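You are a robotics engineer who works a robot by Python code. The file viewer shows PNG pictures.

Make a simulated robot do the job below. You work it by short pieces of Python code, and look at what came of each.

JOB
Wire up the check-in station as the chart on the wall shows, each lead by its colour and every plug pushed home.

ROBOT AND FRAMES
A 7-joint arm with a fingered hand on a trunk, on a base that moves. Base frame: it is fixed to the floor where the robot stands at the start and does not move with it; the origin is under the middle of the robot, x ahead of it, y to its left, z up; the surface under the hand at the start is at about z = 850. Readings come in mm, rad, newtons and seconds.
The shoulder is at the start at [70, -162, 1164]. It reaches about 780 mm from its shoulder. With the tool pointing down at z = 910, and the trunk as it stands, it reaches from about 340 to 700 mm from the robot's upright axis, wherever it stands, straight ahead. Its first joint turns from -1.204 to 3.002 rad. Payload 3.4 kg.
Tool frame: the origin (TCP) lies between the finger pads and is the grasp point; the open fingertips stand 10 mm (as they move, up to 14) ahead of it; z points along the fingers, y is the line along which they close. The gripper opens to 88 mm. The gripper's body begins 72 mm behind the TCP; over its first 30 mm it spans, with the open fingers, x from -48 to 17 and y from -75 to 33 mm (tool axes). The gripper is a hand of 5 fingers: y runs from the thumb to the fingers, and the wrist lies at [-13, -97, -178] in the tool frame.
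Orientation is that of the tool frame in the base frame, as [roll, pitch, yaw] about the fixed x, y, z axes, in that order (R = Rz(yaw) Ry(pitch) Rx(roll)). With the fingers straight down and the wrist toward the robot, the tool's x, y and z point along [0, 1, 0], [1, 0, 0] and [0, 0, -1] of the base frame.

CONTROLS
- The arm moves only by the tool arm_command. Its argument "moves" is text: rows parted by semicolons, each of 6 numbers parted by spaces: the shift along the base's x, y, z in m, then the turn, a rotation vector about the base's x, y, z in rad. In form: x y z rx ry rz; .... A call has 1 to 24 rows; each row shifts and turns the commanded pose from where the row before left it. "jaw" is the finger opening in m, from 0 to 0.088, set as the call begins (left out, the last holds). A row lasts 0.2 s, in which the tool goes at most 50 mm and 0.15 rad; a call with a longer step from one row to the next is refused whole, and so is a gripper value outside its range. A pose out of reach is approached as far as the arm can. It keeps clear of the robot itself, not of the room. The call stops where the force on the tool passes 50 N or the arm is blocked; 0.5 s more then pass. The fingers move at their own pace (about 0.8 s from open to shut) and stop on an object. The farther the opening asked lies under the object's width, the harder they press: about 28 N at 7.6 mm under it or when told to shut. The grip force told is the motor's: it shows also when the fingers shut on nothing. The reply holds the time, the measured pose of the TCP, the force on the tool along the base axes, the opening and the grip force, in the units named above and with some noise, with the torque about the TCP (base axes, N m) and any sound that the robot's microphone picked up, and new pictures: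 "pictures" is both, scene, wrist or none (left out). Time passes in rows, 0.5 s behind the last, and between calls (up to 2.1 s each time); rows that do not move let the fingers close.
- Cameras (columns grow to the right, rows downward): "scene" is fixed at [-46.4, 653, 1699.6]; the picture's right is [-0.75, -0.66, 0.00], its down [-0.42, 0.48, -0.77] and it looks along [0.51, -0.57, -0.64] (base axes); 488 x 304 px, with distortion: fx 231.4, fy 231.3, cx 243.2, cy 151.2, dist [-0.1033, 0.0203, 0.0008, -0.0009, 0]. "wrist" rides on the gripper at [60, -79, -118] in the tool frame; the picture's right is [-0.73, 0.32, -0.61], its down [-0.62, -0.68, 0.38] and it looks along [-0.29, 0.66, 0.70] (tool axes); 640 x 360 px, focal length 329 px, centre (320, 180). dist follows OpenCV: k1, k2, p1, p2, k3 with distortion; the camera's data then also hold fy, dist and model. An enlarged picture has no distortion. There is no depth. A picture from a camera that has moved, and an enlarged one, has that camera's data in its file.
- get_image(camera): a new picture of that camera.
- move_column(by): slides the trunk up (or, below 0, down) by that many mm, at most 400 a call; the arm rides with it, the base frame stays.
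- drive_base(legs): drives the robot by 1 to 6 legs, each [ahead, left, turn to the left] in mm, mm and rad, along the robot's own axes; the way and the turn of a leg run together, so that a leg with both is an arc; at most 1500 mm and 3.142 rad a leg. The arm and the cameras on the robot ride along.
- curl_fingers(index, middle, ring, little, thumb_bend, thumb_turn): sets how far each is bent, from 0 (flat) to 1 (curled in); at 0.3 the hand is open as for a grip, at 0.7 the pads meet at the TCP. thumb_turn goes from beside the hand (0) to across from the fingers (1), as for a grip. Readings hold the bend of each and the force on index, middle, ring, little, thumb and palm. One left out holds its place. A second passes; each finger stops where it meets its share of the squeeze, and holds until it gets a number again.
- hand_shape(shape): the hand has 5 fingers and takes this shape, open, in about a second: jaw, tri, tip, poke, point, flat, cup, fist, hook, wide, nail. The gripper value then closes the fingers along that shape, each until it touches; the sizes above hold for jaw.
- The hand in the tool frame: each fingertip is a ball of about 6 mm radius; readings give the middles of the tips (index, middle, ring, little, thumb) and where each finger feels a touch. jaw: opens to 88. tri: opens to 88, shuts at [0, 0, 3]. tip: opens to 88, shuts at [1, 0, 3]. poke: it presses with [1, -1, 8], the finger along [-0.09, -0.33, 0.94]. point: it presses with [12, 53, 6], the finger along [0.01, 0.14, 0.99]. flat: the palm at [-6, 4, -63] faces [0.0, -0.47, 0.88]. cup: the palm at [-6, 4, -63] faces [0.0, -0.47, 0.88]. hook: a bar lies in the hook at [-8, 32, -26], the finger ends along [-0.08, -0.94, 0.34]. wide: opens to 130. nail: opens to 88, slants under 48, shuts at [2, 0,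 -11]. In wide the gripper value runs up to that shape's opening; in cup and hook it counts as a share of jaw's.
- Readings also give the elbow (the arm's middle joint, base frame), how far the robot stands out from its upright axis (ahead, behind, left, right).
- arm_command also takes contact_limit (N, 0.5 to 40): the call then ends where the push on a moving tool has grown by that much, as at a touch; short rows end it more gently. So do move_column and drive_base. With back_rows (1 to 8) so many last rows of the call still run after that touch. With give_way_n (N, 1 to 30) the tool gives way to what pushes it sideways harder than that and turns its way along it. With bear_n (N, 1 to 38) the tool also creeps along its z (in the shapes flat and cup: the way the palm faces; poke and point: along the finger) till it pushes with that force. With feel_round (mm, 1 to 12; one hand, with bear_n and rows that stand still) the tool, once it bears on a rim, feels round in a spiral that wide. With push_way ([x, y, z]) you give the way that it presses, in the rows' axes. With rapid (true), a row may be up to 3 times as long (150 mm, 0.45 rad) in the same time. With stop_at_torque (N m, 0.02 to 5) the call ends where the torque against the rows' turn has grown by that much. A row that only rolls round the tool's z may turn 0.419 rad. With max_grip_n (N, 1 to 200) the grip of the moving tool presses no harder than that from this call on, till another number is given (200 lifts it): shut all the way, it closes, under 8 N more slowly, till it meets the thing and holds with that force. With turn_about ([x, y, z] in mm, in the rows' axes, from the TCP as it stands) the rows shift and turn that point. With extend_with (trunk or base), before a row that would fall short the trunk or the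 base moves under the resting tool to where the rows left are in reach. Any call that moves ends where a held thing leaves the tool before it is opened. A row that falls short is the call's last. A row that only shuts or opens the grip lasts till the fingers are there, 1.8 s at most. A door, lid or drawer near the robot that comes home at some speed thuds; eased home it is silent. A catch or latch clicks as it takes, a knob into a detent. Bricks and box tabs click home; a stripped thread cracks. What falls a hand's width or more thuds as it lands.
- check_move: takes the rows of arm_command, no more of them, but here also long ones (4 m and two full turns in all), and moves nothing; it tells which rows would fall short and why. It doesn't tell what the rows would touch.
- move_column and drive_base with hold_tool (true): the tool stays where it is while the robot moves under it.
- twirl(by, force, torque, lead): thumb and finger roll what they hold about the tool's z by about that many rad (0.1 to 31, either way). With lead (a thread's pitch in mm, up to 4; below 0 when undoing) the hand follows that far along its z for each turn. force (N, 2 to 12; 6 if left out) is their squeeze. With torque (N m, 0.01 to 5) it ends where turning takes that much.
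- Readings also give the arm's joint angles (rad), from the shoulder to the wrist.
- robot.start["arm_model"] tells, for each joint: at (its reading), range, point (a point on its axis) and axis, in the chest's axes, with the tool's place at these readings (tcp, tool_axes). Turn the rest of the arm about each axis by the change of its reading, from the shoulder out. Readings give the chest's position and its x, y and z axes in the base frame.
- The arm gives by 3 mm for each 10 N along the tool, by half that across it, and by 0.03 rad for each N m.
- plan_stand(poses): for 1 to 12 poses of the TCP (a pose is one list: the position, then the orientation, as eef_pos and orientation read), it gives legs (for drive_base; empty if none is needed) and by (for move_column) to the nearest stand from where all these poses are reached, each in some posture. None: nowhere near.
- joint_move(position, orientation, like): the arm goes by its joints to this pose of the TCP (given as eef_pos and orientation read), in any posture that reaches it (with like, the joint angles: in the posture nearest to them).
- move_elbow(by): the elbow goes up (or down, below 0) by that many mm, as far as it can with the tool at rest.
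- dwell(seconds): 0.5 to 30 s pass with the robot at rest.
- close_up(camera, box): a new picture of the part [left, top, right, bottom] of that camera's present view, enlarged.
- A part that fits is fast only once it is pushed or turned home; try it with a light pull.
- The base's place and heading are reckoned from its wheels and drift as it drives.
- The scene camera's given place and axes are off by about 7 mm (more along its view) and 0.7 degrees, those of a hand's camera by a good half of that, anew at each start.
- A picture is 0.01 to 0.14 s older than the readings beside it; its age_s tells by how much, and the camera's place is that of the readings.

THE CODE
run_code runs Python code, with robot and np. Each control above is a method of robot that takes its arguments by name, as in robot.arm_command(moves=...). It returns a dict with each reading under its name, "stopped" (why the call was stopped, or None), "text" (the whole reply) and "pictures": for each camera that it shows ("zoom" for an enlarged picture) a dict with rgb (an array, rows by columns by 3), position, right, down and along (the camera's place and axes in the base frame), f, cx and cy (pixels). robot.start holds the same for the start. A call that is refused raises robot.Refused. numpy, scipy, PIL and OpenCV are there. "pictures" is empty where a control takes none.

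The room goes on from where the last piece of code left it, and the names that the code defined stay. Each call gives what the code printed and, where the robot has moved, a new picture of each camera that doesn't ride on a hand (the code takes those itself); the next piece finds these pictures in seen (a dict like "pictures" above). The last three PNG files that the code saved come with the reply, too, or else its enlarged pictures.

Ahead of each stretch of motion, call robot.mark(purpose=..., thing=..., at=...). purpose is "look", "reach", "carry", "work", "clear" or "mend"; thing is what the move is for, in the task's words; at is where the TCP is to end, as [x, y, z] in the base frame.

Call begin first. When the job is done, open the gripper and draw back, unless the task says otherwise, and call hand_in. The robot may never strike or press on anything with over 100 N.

Request:
begin()

```text
The code runs in /workdir/runs/start0.
time_s: 0.0
eef_pos: [417.3, -45.7, 1172.7]
orientation: [-3.141, -0.003, 1.57]
ft_force: [-0.6, -0.4, -0.8]
moment: [0.0, -0.03, -0.01]
grip_width: 87.5
gripper_force: 0.0
shape: jaw
bend: [0.3, 0.3, 0.3, 0.3, 0.3, 0.97]
finger forces: [0.0, 0.0, 0.1, 0.0, 0.1, 0.1]
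fingertips: [[4.8, 49.2, 2.2], [-9.4, 49.7, 3.0], [-22.8, 49.8, -0.1], [-36.3, 48.4, -16.5], [-0.4, -50.0, 1.6]]
joint angles: [2.382, 0.595, -1.77, 2.124, 1.632, -1.41, 1.513]
elbow: [261.1, -313.7, 1356.4]
trunk travel left (down, up): [-650.0, 290.0]
robot x, y, heading: [0.4, -1.6, -0.001]
stands out: [482.0, 261.0, 261.0, 377.0]
chest position: [1.8, -0.4, 1164.1]
chest axes: [[1.0, 0.0, -0.0005], [0.0, 1.0, 0.0013], [0.0005, -0.0013, 1.0]]
at 0 s; pictures: scene
```

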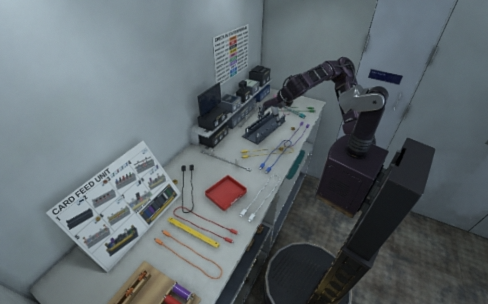

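```python
from PIL import Image
import cv2, json
print(robot.start.keys())
print(robot.start['arm_model'])
def save(p,name,scale=1):
    im=Image.fromarray(np.asarray(p['rgb']).astype(np.uint8))
    if scale!=1: im=im.resize((int(im.width*scale),int(im.height*scale)),Image.LANCZOS)
    im.save(name)
r=robot.get_image(camera='wrist'); print(r['text']); W0=r['pictures']['wrist']; save(W0,'w0.png',2)
r=robot.close_up(camera='scene',box=[200,15,270,95]); print(r['text']); p=r['pictures']['zoom']; print({k:v for k,v in p.items() if k!='rgb'},p['rgb'].shape); save(p,'chart.png')
r=robot.close_up(camera='scene',box=[180,60,340,200]); p=r['pictures']['zoom']; save(p,'bench.png')
```

```text
dict_keys(['stopped', 'text', 'time_s', 'eef_pos', 'orientation', 'ft_force', 'moment', 'grip_width', 'gripper_force', 'shape', 'bend', 'finger forces', 'fingertips', 'joint angles', 'elbow', 'trunk travel left (down, up)', 'robot x, y, heading', 'stands out', 'chest position', 'chest axes', 'pictures', 'arm_model'])
{'at': [2.38185, 0.59498, -1.76907, 2.12389, 1.63241, -1.41005, 1.51233], 'range': [[-1.15192, 2.96706], [-0.40143, 2.56563], [-2.56563, 2.56563], [0.03491, 2.51327], [-2.86234, 2.86234], [-1.41372, 1.41372], [-3.00197, 3.00197]], 'point': [[69.4, -93.6, 0.2], [69.4, -160.1, 0.3], [122.2, -212.0, 56.0], [260.3, -309.9, 193.5], [294.0, -229.0, 204.3], [319.6, -54.1, 187.8], [352.7, -54.2, 143.9]], 'axis': [[0.0, -1.0, 0.0013], [0.7254, -0.0009, -0.6884], [0.57, -0.5597, 0.6014], [-0.6351, 0.1641, 0.7548], [0.144, 0.9852, -0.093], [0.7965, -0.0596, 0.6017], [0.6027, -0.0011, -0.798]], 'slides': [False, False, False, False, False, False, False], 'tcp': [416.7, -41.7, 10.0], 'tool_axes': [[0.0016, 1.0, -0.0001], [1.0, -0.0016, 0.0011], [0.0011, -0.0001, -1.0]]}
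taken
3.61 times; it has an f, cx and cy of its own
{'position': array([ -46.4,  653. , 1699.6]), 'right': array([-0.7478, -0.6639,  0.    ]), 'down': array([-0.425 ,  0.4787, -0.7683]), 'along': array([ 0.5101, -0.5745, -0.6401]), 'f': 835.1, 'cx': 274.6, 'cy': 512.2, 'age_s': 0.031} (308, 488, 3)
at 0 s; pictures: w0.png, chart.png, bench.png
```

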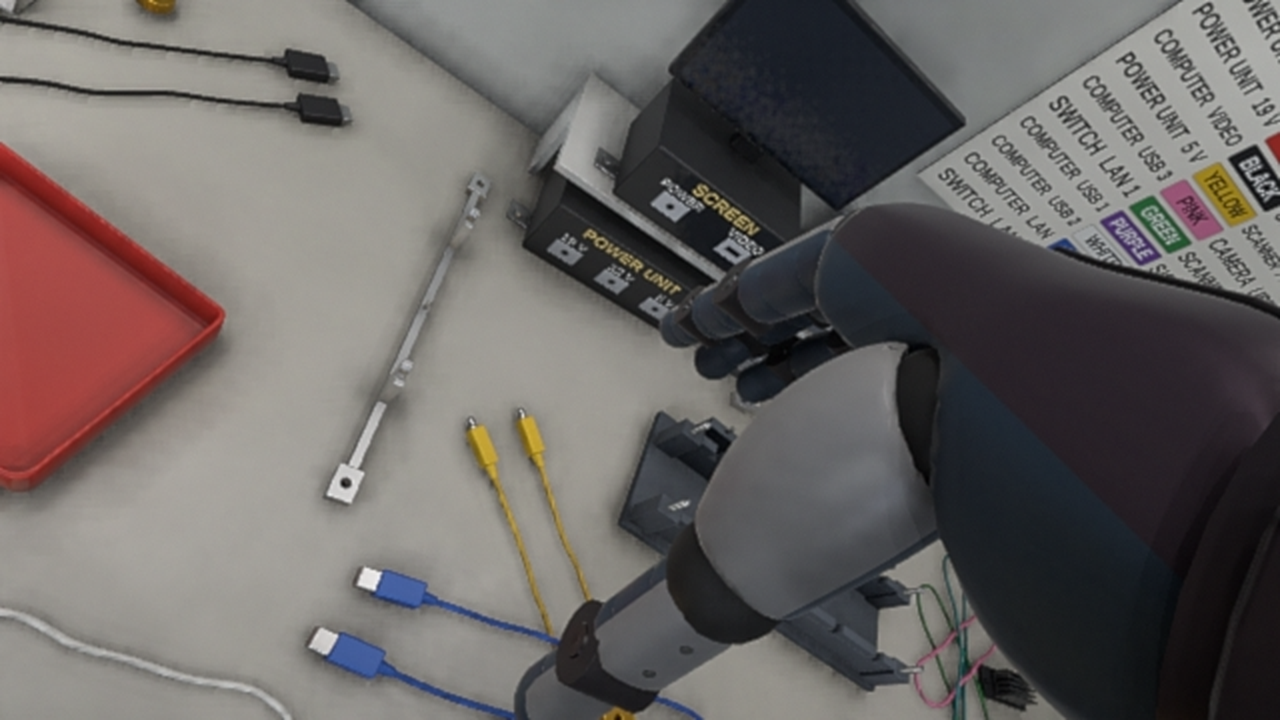

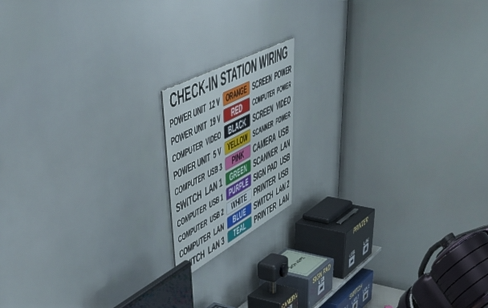

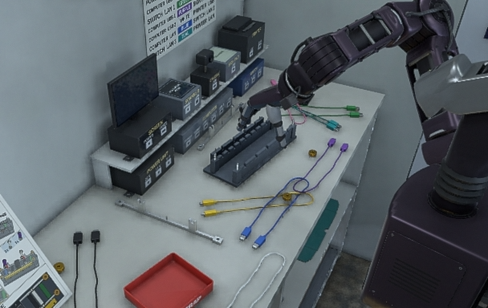

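```python
def zoom(cam,box):
    return robot.close_up(camera=cam,box=box)['pictures']['zoom']
def zc(cx,cy,w=81,cam='scene'):
    h=w*304/488 if cam=='scene' else w*360/640
    return zoom(cam,[cx-w/2,cy-h/2,cx+w/2,cy+h/2])
p=zc(232,55,90); save(p,'a.png',2.5); print({k:v for k,v in p.items() if k!='rgb'},p['rgb'].shape)
p=zc(222,125,81); save(p,'b.png',2.5)
p=zc(250,95,81); save(p,'c.png',2.5)
```

```text
{'position': array([ -46.4,  653. , 1699.6]), 'right': array([-0.7478, -0.6639,  0.    ]), 'down': array([-0.425 ,  0.4787, -0.7683]), 'along': array([ 0.5101, -0.5745, -0.6401]), 'f': 1186.5, 'cx': 303.5, 'cy': 661.3, 'age_s': 0.031} (308, 488, 3)
at 0 s; pictures: a.png, b.png, c.png
```

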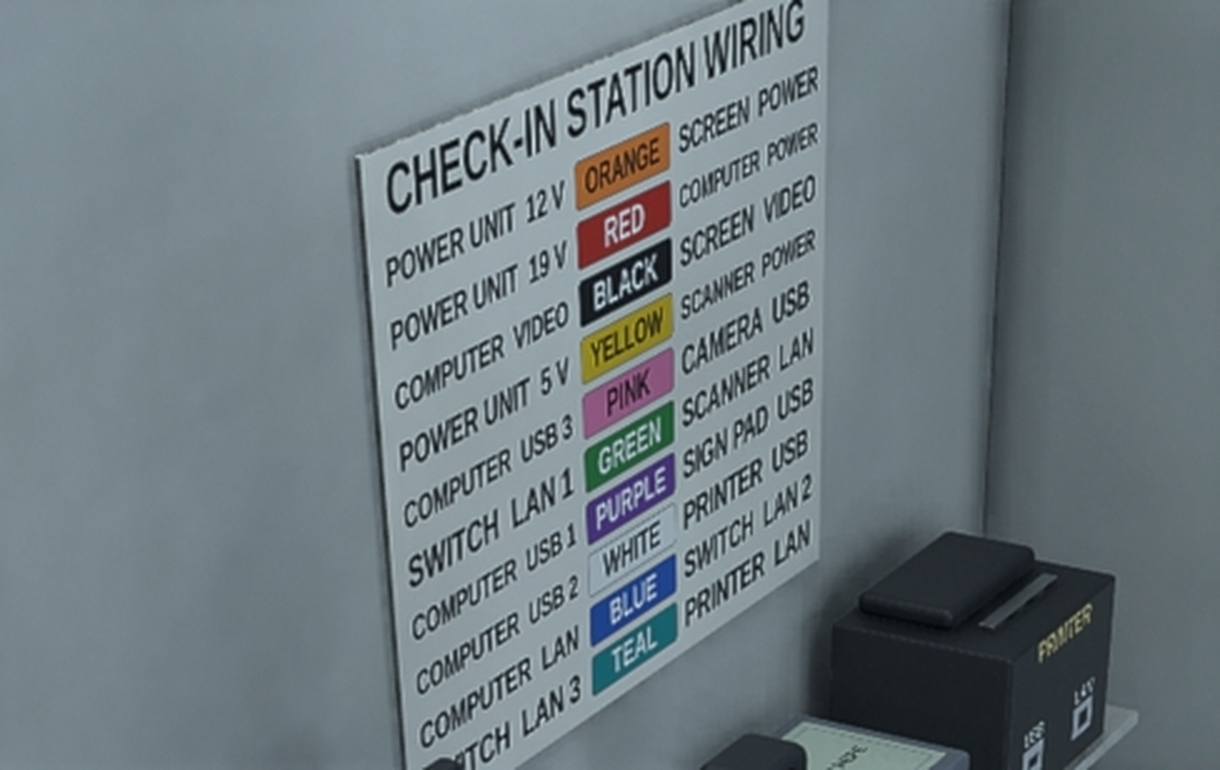

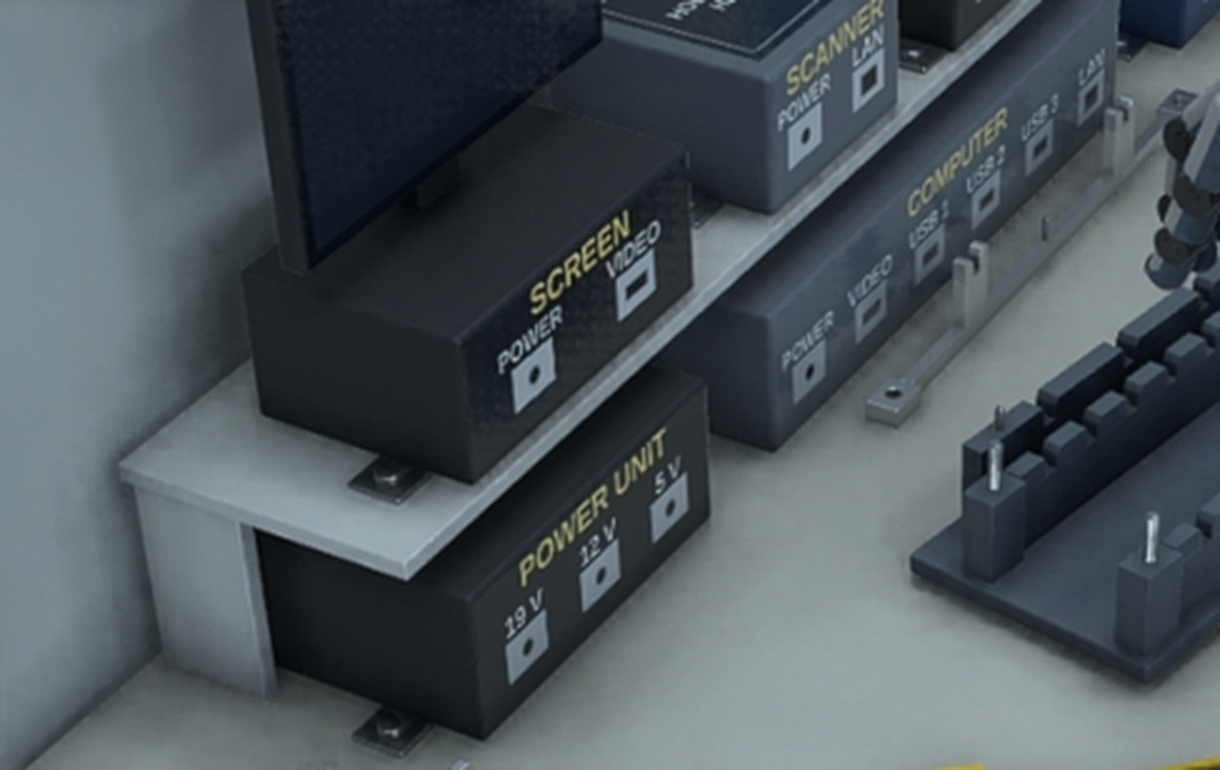

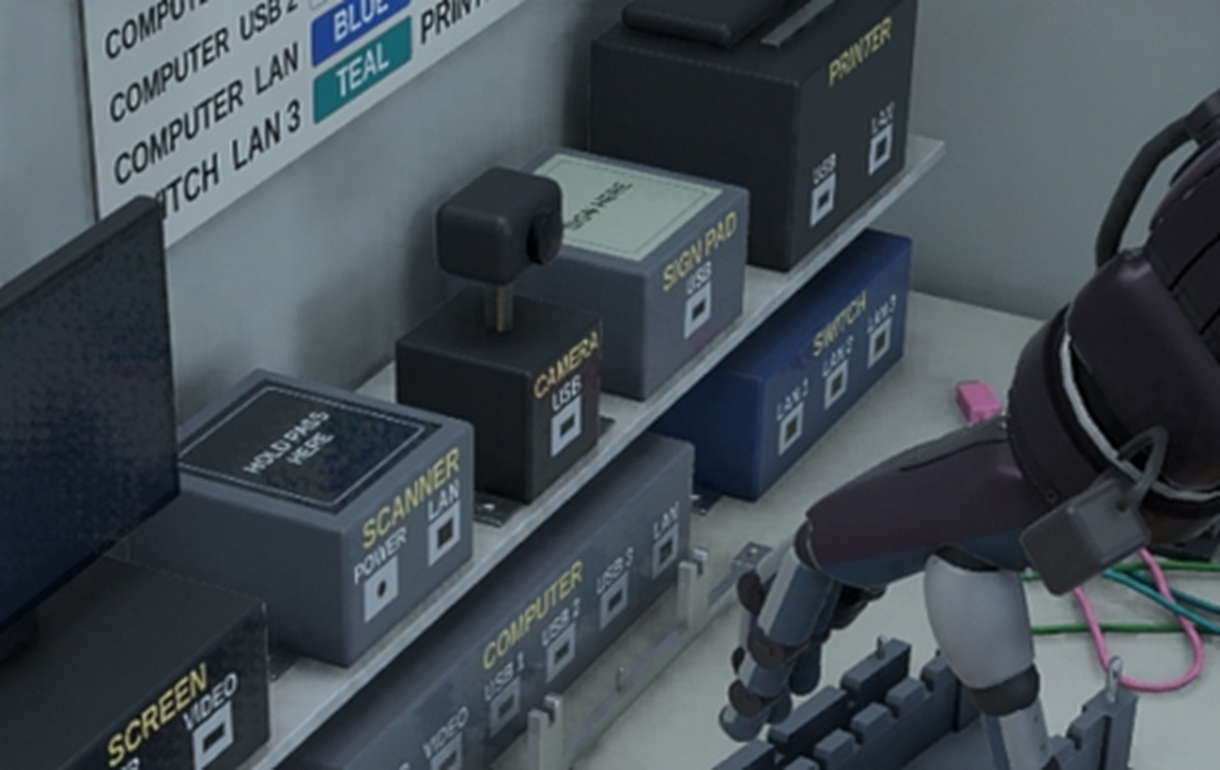

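```python
def proj(p,P):
    P=np.asarray(P,float); d=P-np.asarray(p['position'])
    z=d@np.asarray(p['along']); x=d@np.asarray(p['right'])/z; y=d@np.asarray(p['down'])/z
    if p.get('dist') is not None:
        k1,k2,p1,p2,k3=p['dist']; r2=x*x+y*y; s=1+k1*r2+k2*r2*r2+k3*r2**3
        x,y=x*s+2*p1*x*y+p2*(r2+2*x*x), y*s+p1*(r2+2*y*y)+2*p2*x*y
    return np.stack([p['cx']+p['f']*x,p['cy']+p.get('fy',p['f'])*y],-1)
def ray(p,u,v):
    x=(u-p['cx'])/p['f']; y=(v-p['cy'])/p.get('fy',p['f'])
    if p.get('dist') is not None:
        x,y=cv2.undistortPoints(np.array([[[x,y]]],float),np.eye(3),np.array(p['dist'],float))[0,0]
    d=np.asarray(p['along'])+x*np.asarray(p['right'])+y*np.asarray(p['down'])
    return np.asarray(p['position'],float),d/np.linalg.norm(d)
def onplane(p,u,v,val,ax=2):
    o,d=ray(p,u,v); return o+d*(val-o[ax])/d[ax]
S0=robot.get_image(camera='scene')['pictures']['scene']
print({k:v for k,v in S0.items() if k!='rgb'})
def tiles(x0=110,x1=340,y0=80,y1=304):
    T=[]
    for cy in np.arange(y0+25,y1+10,38):
        for cx in np.arange(x0+40,x1+10,60):
            T.append(zc(cx,min(cy,278),81))
    return T
T0=tiles()
def ortho(T,xr,yr,z,res=1.0):
    xs=np.arange(xr[1],xr[0],-res); ys=np.arange(yr[1],yr[0],-res)
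    X,Y=np.meshgrid(xs,ys,indexing='ij'); P=np.stack([X,Y,np.full_like(X,z,dtype=float)],-1)
    out=np.zeros(X.shape+(3,),np.uint8); best=np.full(X.shape,-1e9)
    for p in T:
        uv=proj(p,P).astype(np.float32); h,w=p['rgb'].shape[:2]
        m=np.minimum(np.minimum(uv[...,0],w-1-uv[...,0]),np.minimum(uv[...,1],h-1-uv[...,1]))
        im=cv2.remap(np.asarray(p['rgb']).astype(np.uint8),uv[...,0]-.5,uv[...,1]-.5,cv2.INTER_CUBIC)
        k=(m>best)&(m>0); out[k]=im[k]; best[k]=m[k]
    return out
def grid(im,xr,yr,res,step=100):
    im=im.copy()
    for x in range(int(np.ceil(xr[0]/step)*step),int(xr[1]),step):
        r=int((xr[1]-x)/res); cv2.line(im,(0,r),(12,r),(255,255,0),1); cv2.putText(im,str(x),(14,r+4),0,.4,(255,255,0),1)
        for y in range(int(np.ceil(yr[0]/step)*step),int(yr[1]),step):
            c=int((yr[1]-y)/res); cv2.drawMarker(im,(c,r),(255,0,255),cv2.MARKER_CROSS,6,1)
    for y in range(int(np.ceil(yr[0]/step)*step),int(yr[1]),step):
        c=int((yr[1]-y)/res); cv2.line(im,(c,0),(c,12),(255,255,0),1); cv2.putText(im,str(y),(c-12,24),0,.4,(255,255,0),1)
    return im
xr=(250,900);yr=(-800,900)
Image.fromarray(grid(ortho(T0,xr,yr,853,1.0),xr,yr,1.0)).save('a.png')
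xr=(250,800);yr=(-750,0)
Image.fromarray(grid(ortho(T0,xr,yr,853,.6),xr,yr,.6)).save('b.png')
xr=(250,800);yr=(-100,750)
Image.fromarray(grid(ortho(T0,xr,yr,853,.6),xr,yr,.6)).save('c.png')
```

```text
{'position': array([ -46.4,  653. , 1699.6]), 'right': array([-0.7478, -0.6639,  0.    ]), 'down': array([-0.425 ,  0.4787, -0.7683]), 'along': array([ 0.5101, -0.5745, -0.6401]), 'f': 231.4, 'cx': 243.2, 'cy': 151.2, 'fy': 231.3, 'dist': array([-0.1033,  0.0203,  0.0008, -0.0009,  0.    ]), 'model': 'radial', 'age_s': 0.031}
at 0 s; pictures: a.png, b.png, c.png
```

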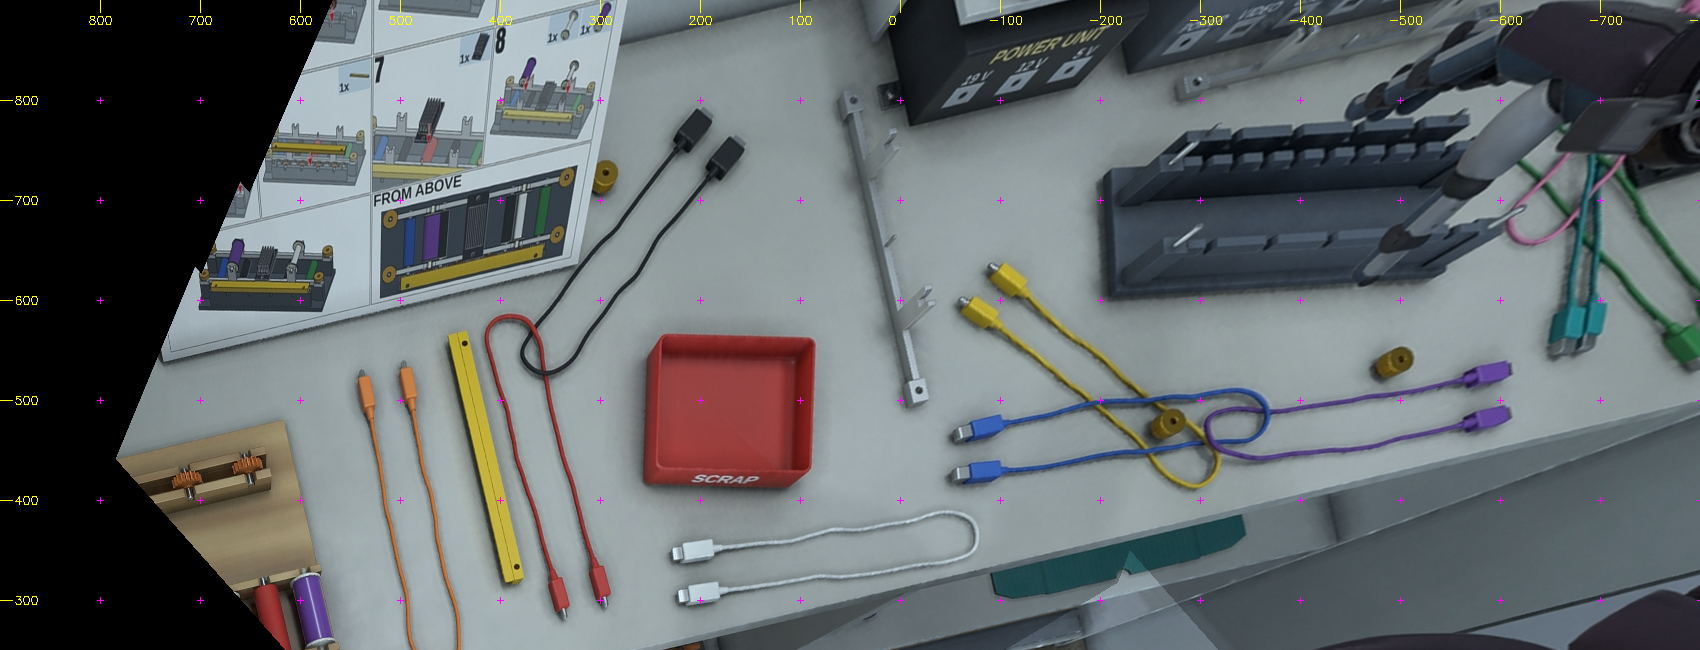

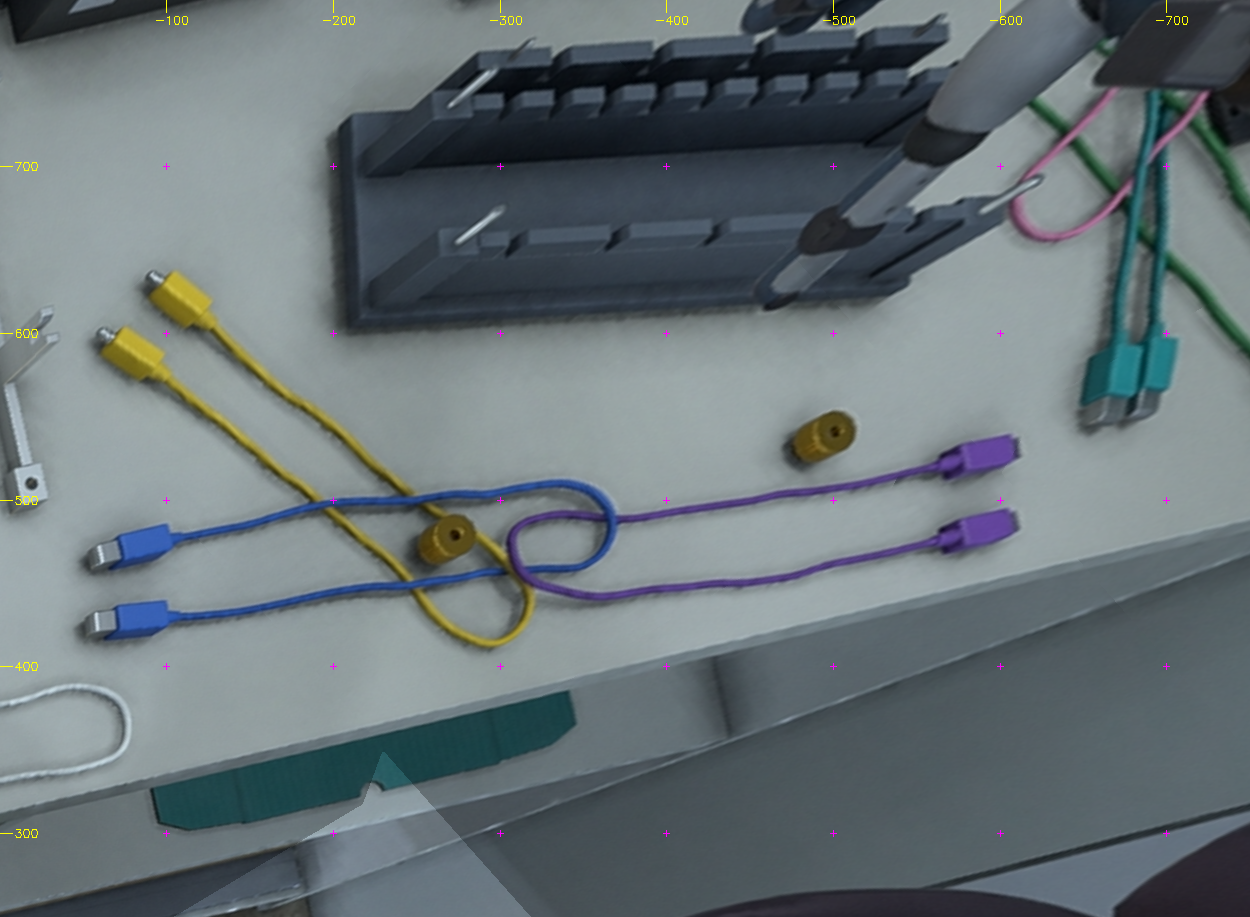

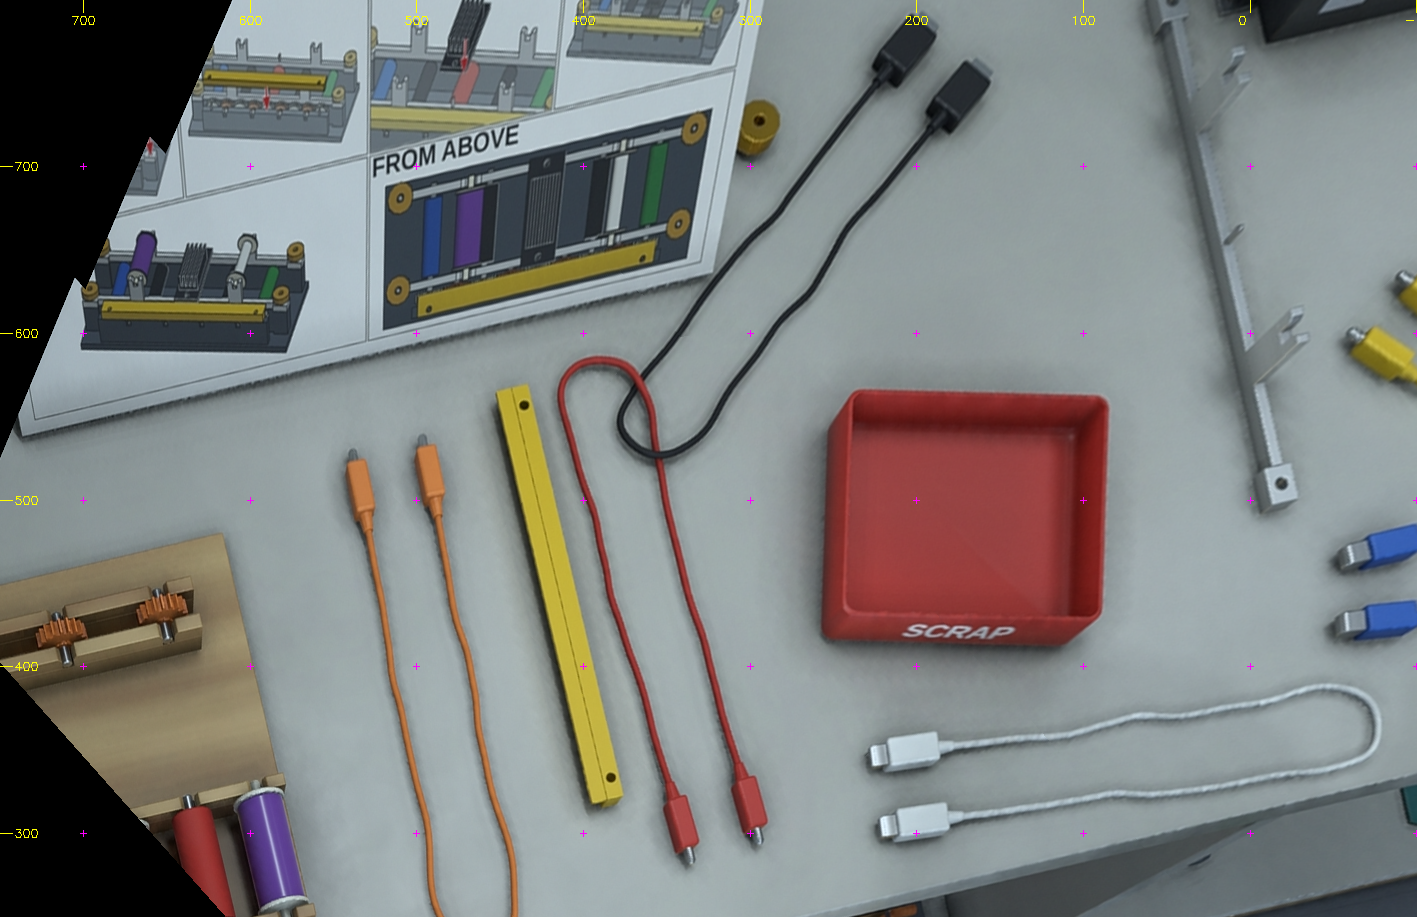

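```python
xr=(150,1150);yr=(-1250,-300)
T1=[zc(cx,cy,81) for cx in (250,300) for cy in (70,100,130)]
Image.fromarray(grid(ortho(T0+T1,xr,yr,853,.9),xr,yr,.9)).save('a.png')
p=zc(295,120,81); save(p,'b.png',2.5)
p=zoom('scene',[150,30,488,304]); save(p,'c.png',2.5)
```

```text
at 0 s; pictures: a.png, b.png, c.png
```

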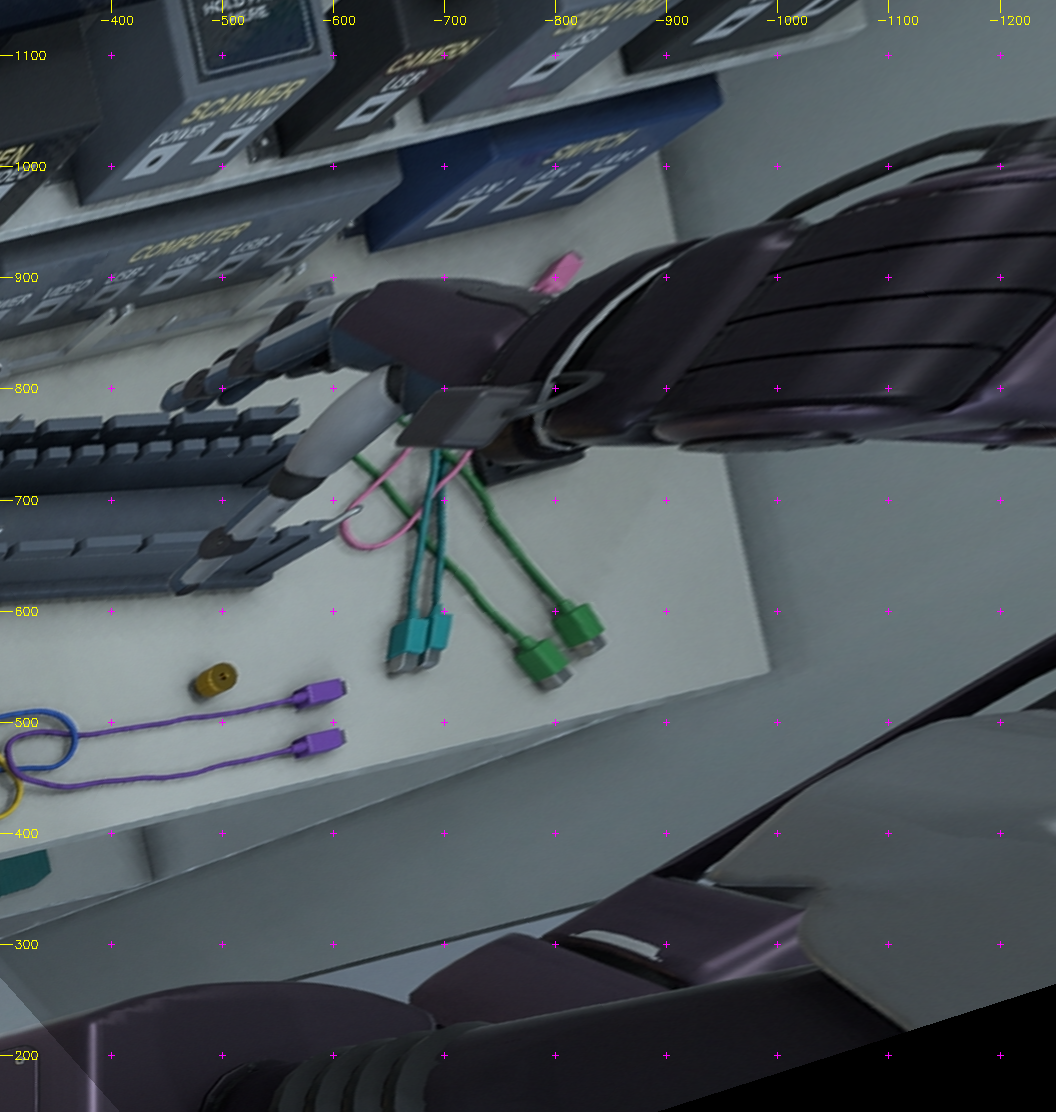

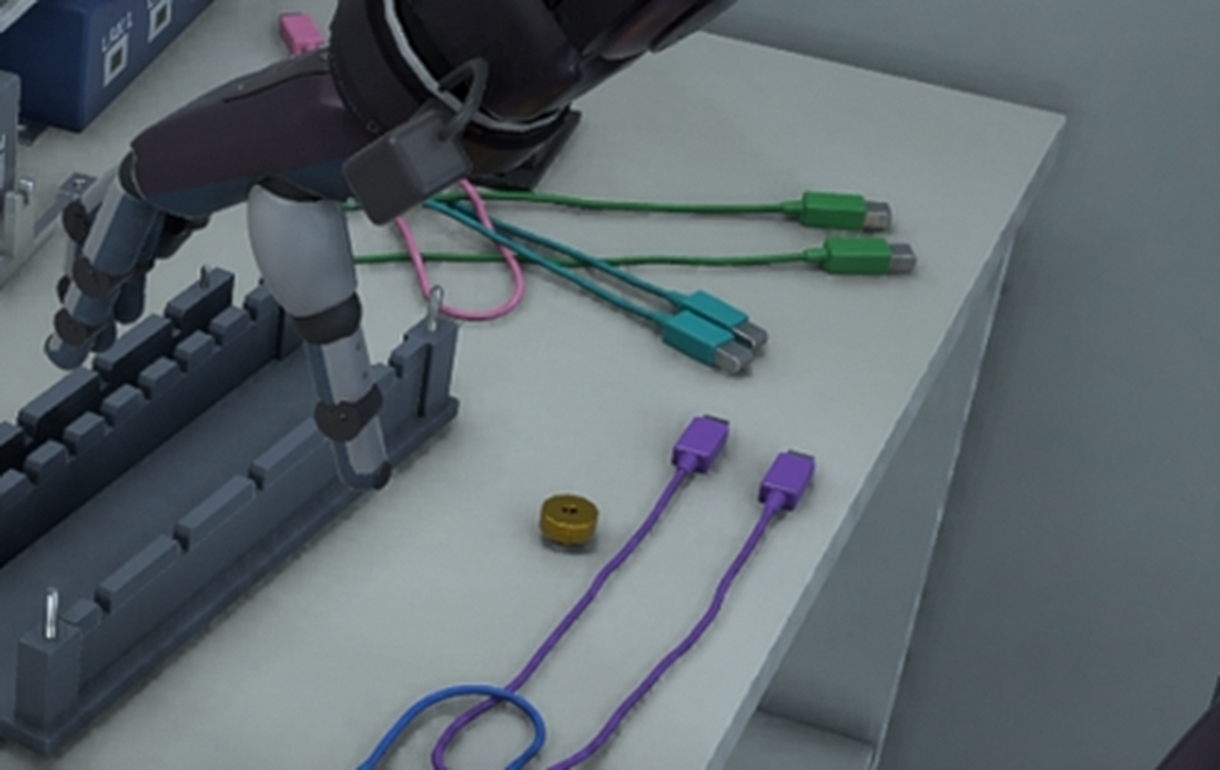

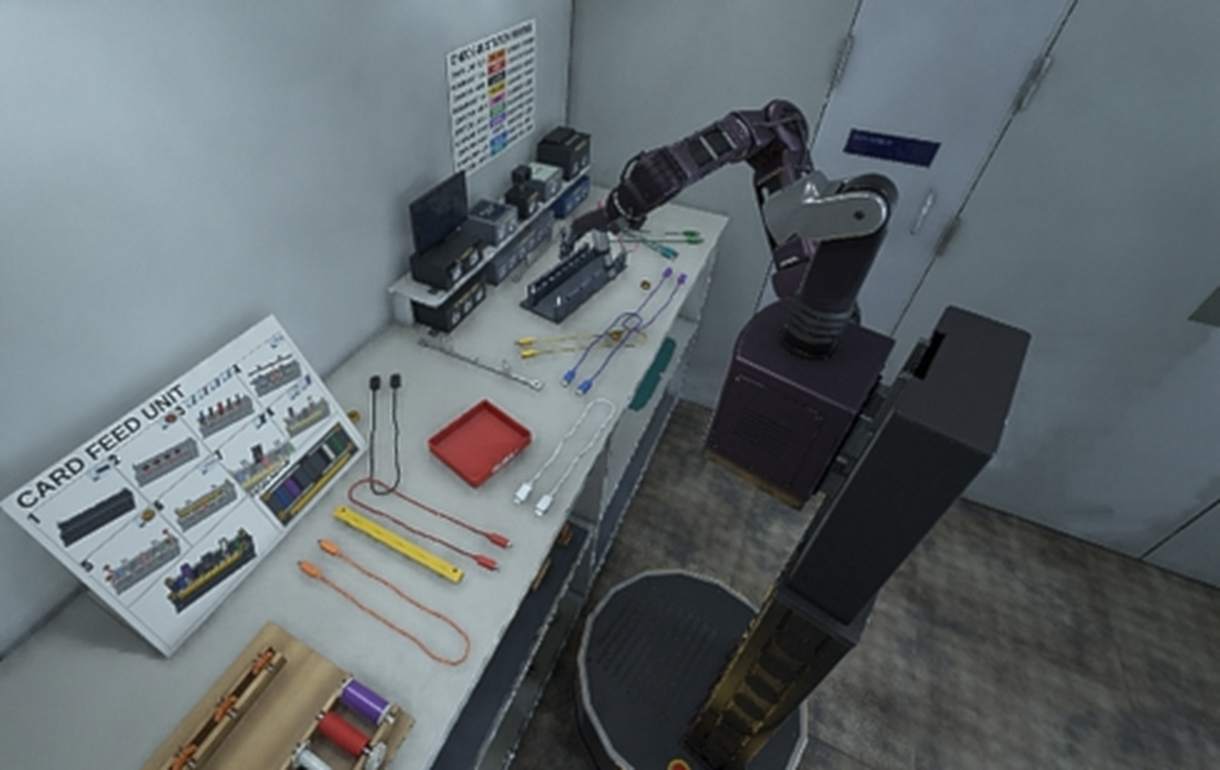

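```python
import time
print({k:v for k,v in W0.items() if k!='rgb'})
p=zc(320,125,140,'wrist'); save(p,'a.png',2); Wa=p; print({k:v for k,v in p.items() if k!='rgb'},p['rgb'].shape)
def sheet(ps,name,cols=2,scale=1):
    ims=[np.asarray(p['rgb']).astype(np.uint8) if isinstance(p,dict) else p for p in ps]
    h=max(i.shape[0] for i in ims); w=max(i.shape[1] for i in ims); rows=(len(ims)+cols-1)//cols
    out=np.zeros((h*rows,w*cols,3),np.uint8)
    for k,i in enumerate(ims): out[(k//cols)*h:(k//cols)*h+i.shape[0],(k%cols)*w:(k%cols)*w+i.shape[1]]=i
    im=Image.fromarray(out)
    if scale!=1: im=im.resize((int(im.width*scale),int(im.height*scale)),Image.LANCZOS)
    im.save(name)
Wb=zc(155,45,107,'wrist');Wc=zc(250,225,107,'wrist');Wd=zc(190,310,107,'wrist');We=zc(300,130,107,'wrist')
sheet([Wb,Wc,Wd,We],'b.png')
```

```text
{'position': array([ 339. ,   16. , 1291.2]), 'right': array([ 0.3211, -0.7284,  0.6052]), 'down': array([-0.6828, -0.6208, -0.3851]), 'along': array([ 0.6562, -0.2896, -0.6967]), 'f': 329.4, 'cx': 320.0, 'cy': 180.0, 'age_s': 0.035}
{'position': array([ 339. ,   16. , 1291.2]), 'right': array([ 0.3211, -0.7284,  0.6052]), 'down': array([-0.6828, -0.6208, -0.3851]), 'along': array([ 0.6562, -0.2896, -0.6967]), 'f': 1504.9, 'cx': 320.0, 'cy': 431.3, 'age_s': 0.035} (360, 640, 3)
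at 0 s; pictures: a.png, b.png
```

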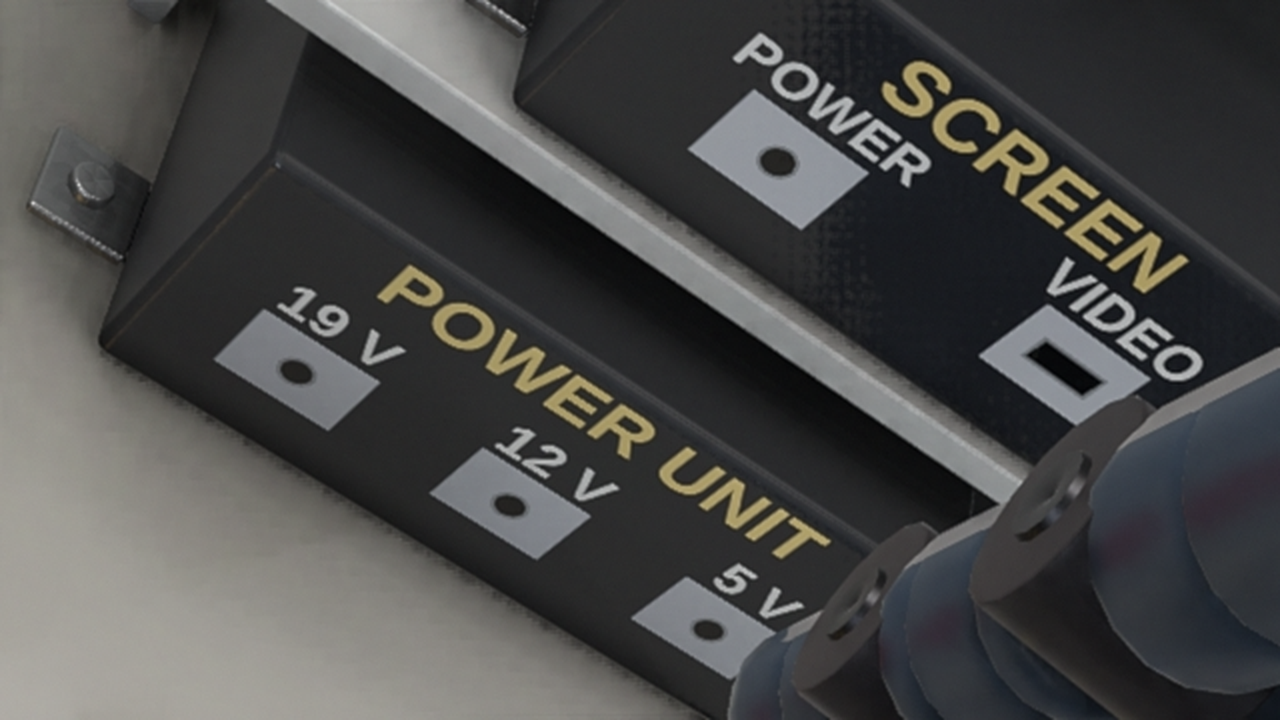

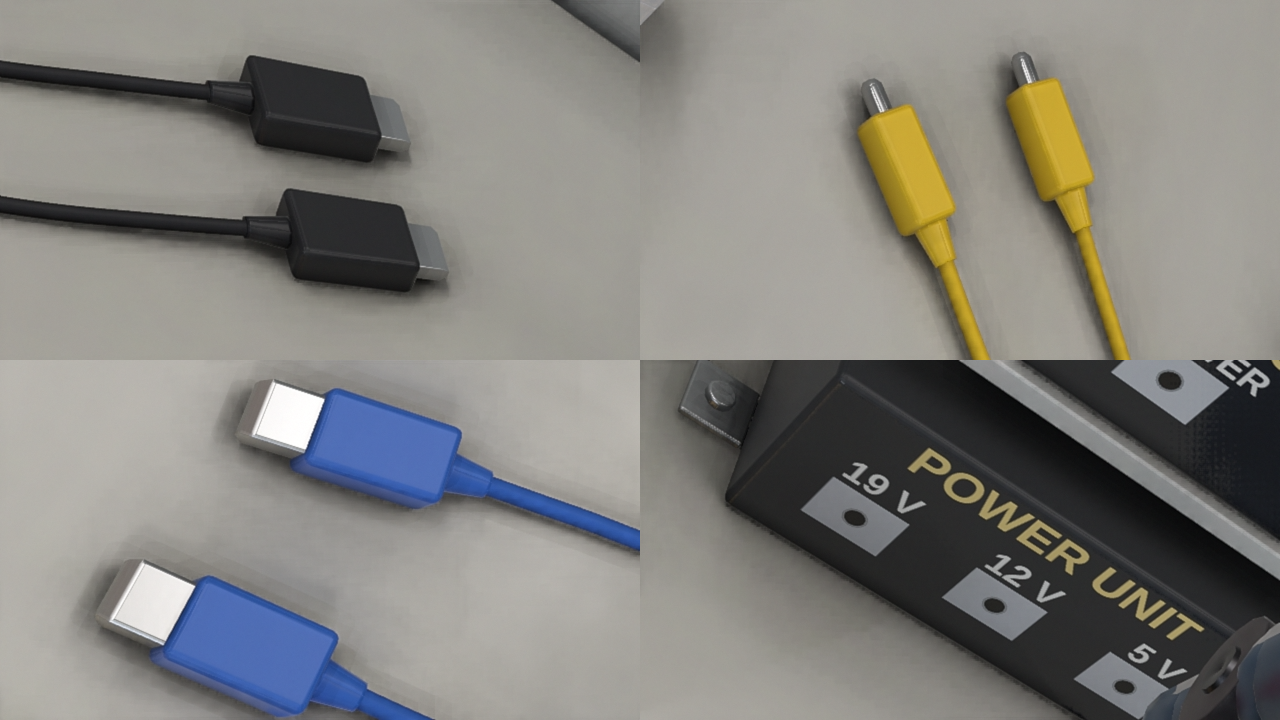

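```python
def tri(rays):
    A=np.zeros((3,3));b=np.zeros(3)
    for o,d in rays:
        M=np.eye(3)-np.outer(d,d);A+=M;b+=M@o
    P=np.linalg.solve(A,b)
    return P,[float(np.linalg.norm(np.cross(P-o,d))) for o,d in rays]
Sb=zc(222,125,81); Sc=zc(250,95,81)
pairs={'19V':((297,372),(527,648)),'12V':((510,505),(601,575)),'5V':((709,629),(670,509)),'sp':((778,161),(534,374)),'sv':((1065,368),(637,289)),'publ':((103,347),(484,738)),'putl':((279,161),(472,594)),'scbl':((516,100),(473,483))}
np.set_printoptions(precision=2,suppress=True,linewidth=160)
for k,(a,b) in pairs.items():
    print(k,*tri([ray(Wa,a[0]/2,a[1]/2),ray(Sb,b[0]/2.5,b[1]/2.5)]))
p=zc(238,118,50); save(p,'a.png',2.5); Sd=p; print(p['f'])
p=zc(360,200,107,'wrist'); q=zc(345,245,107,'wrist'); s=zc(450,320,107,'wrist'); t=zc(500,330,107,'wrist'); sheet([p,q,s,t],'b.png')
```

```text
19V [786.83 -48.33 865.73] [3.746709570302094, 3.746709570302111]
12V [ 798.73 -100.68  866.44] [4.020863161103971, 4.020863161103782]
5V [ 813.15 -154.17  864.21] [3.756086350991186, 3.7560863509909685]
sp [813.89 -86.26 963.81] [3.315281432887623, 3.315281432887573]
sv [ 833.47 -160.64  960.86] [2.2550407183518657, 2.255040718352224]
publ [779.45 -16.55 842.82] [4.2549394206205875, 4.254939420620791]
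putl [778.01 -16.62 913.26] [4.576438000643372, 4.57643800064355]
scbl [803.42 -42.46 940.27] [3.4176800542941126, 3.41768005429445]
2248.8
Traceback (most recent call last):
  File "code6", line 14, in <module>
    p=zc(360,200,107,'wrist'); q=zc(345,245,107,'wrist'); s=zc(450,320,107,'wrist'); t=zc(500,330,107,'wrist'); sheet([p,q,s,t],'b.png')
                                                                                       ~~^^^^^^^^^^^^^^^^^^^^^
  File "code2", line 6, in zc
    return zoom(cam,[cx-w/2,cy-h/2,cx+w/2,cy+h/2])
  File "code2", line 3, in zoom
    return robot.close_up(camera=cam,box=box)['pictures']['zoom']
           ~~~~~~~~~~~~~~^^^^^^^^^^^^^^^^^^^^
Refused: 360.09375 is not a number from 0 to 360
at 0 s; pictures: a.png
```

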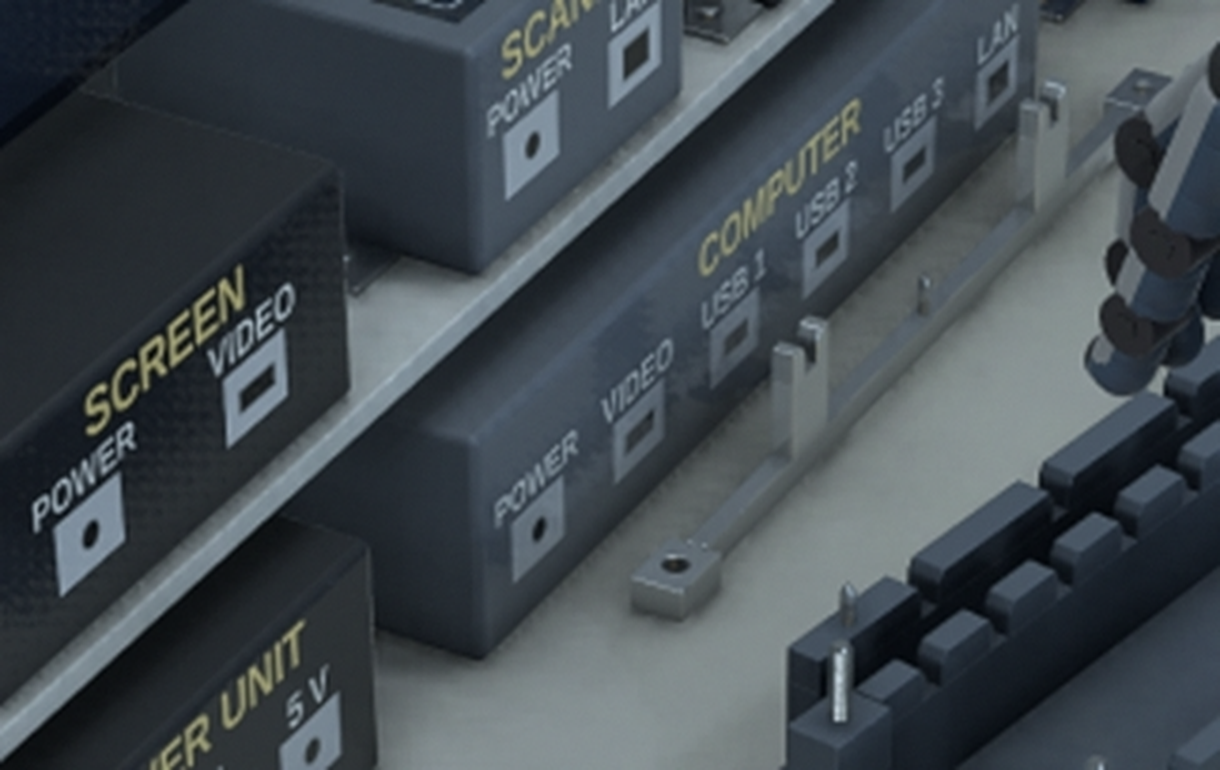

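```python
from scipy.spatial.transform import Rotation as Rot
from scipy.optimize import least_squares
from scipy import ndimage as ndi
def zc(cx,cy,w=81,cam='scene'):
    Wd,Ht=(488,304) if cam=='scene' else (640,360)
    h=w*Ht/Wd
    cx=float(np.clip(cx,w/2+.01,Wd-w/2-.01)); cy=float(np.clip(cy,h/2+.01,Ht-h/2-.01))
    return zoom(cam,[cx-w/2,cy-h/2,cx+w/2,cy+h/2])
def gray(p):
    if 'g' not in p: p['g']=np.asarray(p['rgb']).astype(np.float32).mean(2)
    return p['g']
def samp(g,pts):
    return ndi.map_coordinates(g,[pts[...,1]-.5,pts[...,0]-.5],order=1,mode='nearest')
def edge_pts(g,a,b,inward,search=4,n=12,ming=4,t0=.15):
    # bright inside; returns subpixel edge points
    d=(b-a)/np.linalg.norm(b-a); nrm=np.array([-d[1],d[0]])
    if nrm@inward<0: nrm=-nrm
    ts=np.linspace(t0,1-t0,n); ss=np.arange(-search,search+.01,.25); out=[]
    for t in ts:
        c=a+(b-a)*t
        if not(3<c[0]<g.shape[1]-3 and 3<c[1]<g.shape[0]-3): continue
        pr=np.mean([samp(g,c+k*d+ss[:,None]*nrm) for k in (-1,0,1)],0)
        gr=ndi.gaussian_filter1d(pr,3,order=1,mode='nearest')*4
        i=int(np.argmax(gr))
        if gr[i]<ming or i==0 or i==len(ss)-1: continue
        den=gr[i-1]-2*gr[i]+gr[i+1]; s=ss[i]+(.25*.5*(gr[i-1]-gr[i+1])/den if den<0 else 0)
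        out.append(c+s*nrm)
    return np.array(out).reshape(-1,2)
def camR(p):
    R=np.stack([p['right'],p['down'],p['along']],1); U,_,V=np.linalg.svd(R); return U@V
def corr(p,c):
    # correction in camera's own axes: shift (mm), turn (mrad)
    R=camR(p); q=dict(p); q['position']=np.asarray(p['position'])+R@c[:3]; R=R@Rot.from_rotvec(np.asarray(c[3:])/1000).as_matrix()
    q['right'],q['down'],q['along']=R[:,0],R[:,1],R[:,2]; return q
init={'19V':(Sb,527,648),'12V':(Sb,601,575),'5V':(Sb,670,509),'cP':(Sb,809,372),'cV':(Sb,870,313),'U1':(Sb,929,255),'U2':(Sb,986,201),'U3':(Sb,1039,148),'cL':(Sb,1091,98),'L1':(Sc,790,429),'L2':(Sc,836,384),'L3':(Sc,880,341),
'sP':(Sb,534,374),'sV':(Sb,637,289),'nP':(Sb,805,135),'nL':(Sb,868,78),'cam':(Sc,566,426),'pad':(Sc,698,307),'pU':(Sc,822,201),'pL':(Sc,880,147)}
names=list(init)
th=np.radians(13.3); Rb=Rot.from_euler('z',th).as_matrix()
for k,(p,u,v) in init.items():
    P=onplane(p,u/2.5,v/2.5,872 if names.index(k)<12 else 968); print(k,Rb.T@P)
for nm,(u,v),z in [('endL hole',(675,564),858),('endL front-left bottom',(680,621),850),('endR hole',(1141,88),858),('fork1 base',(800,450),858),('fork2 base',(1040,205),858),('comp bl',(482,660),850)]:
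    print(nm,Rb.T@onplane(Sd,u/2.5,v/2.5,z))
```

```text
19V [ 754.3  -225.01  872.  ]
12V [ 754.7  -279.63  872.  ]
5V [ 754.32 -332.06  872.  ]
cP [ 755.09 -448.98  872.  ]
cV [ 755.   -503.67  872.  ]
U1 [ 755.3  -559.91  872.  ]
U2 [ 754.73 -615.29  872.  ]
U3 [ 755.4  -671.56  872.  ]
cL [ 755.19 -727.62  872.  ]
L1 [ 755.95 -876.41  872.  ]
L2 [ 756.13 -935.75  872.  ]
L3 [ 756.29 -994.99  872.  ]
sP [ 772.46 -270.4   968.  ]
sV [ 770.33 -341.78  968.  ]
nP [ 773.07 -481.22  968.  ]
nL [ 773.86 -538.02  968.  ]
cam [ 773.19 -653.29  968.  ]
pad [ 774.85 -797.08  968.  ]
pU [ 773.58 -942.51  968.  ]
pL [  775.31 -1021.97   968.  ]
endL hole [ 725.47 -470.76  858.  ]
endL front-left bottom [ 716.84 -457.72  850.  ]
endR hole [ 726.62 -769.37  858.  ]
fork1 base [ 722.44 -537.46  858.  ]
fork2 base [ 722.77 -690.74  858.  ]
comp bl [ 754.42 -416.44  850.  ]
at 0 s; pictures: none, as the robot has not moved
```

```python
R0=robot.start
Sh0=zc(268,108,60)
robot.mark(purpose='reach',thing='plugs of the leads',at=[417,-46,1173])
r=robot.hand_shape(shape='tip'); print(r['text'])
Sh1=zc(272,105,60); W1=robot.get_image(camera='wrist')['pictures']['wrist']
sheet([Sh1],'a.png',1,2.5); save(W1,'b.png',2)
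```

```text
time_s: 0.9
eef_pos: [417.2, -46.2, 1172.5]
orientation: [-3.141, -0.004, 1.57]
ft_force: [-0.2, -0.1, -0.2]
moment: [0.03, -0.01, -0.03]
grip_width: 88.0
gripper_force: 0.2
shape: tip
bend: [0.31, 0.9, 0.92, 0.92, 0.33, 0.97]
finger forces: [0.1, 0.1, 0.1, 0.0, 0.1, 0.0]
fingertips: [[0.2, 49.1, 2.3], [-7.5, -2.5, -34.7], [-21.0, -6.6, -42.0], [-31.3, -7.2, -46.9], [-0.4, -50.0, 1.6]]
joint angles: [2.381, 0.597, -1.77, 2.126, 1.632, -1.41, 1.511]
elbow: [260.6, -311.4, 1354.9]
trunk travel left (down, up): [-650.0, 290.0]
robot x, y, heading: [0.4, -1.6, -0.001]
stands out: [475.0, 261.0, 261.0, 378.0]
chest position: [1.8, -0.5, 1164.1]
chest axes: [[1.0, 0.0, -0.0005], [0.0, 1.0, 0.0013], [0.0005, -0.0013, 1.0]]
at 1 s; pictures: scene, a.png, b.png
```

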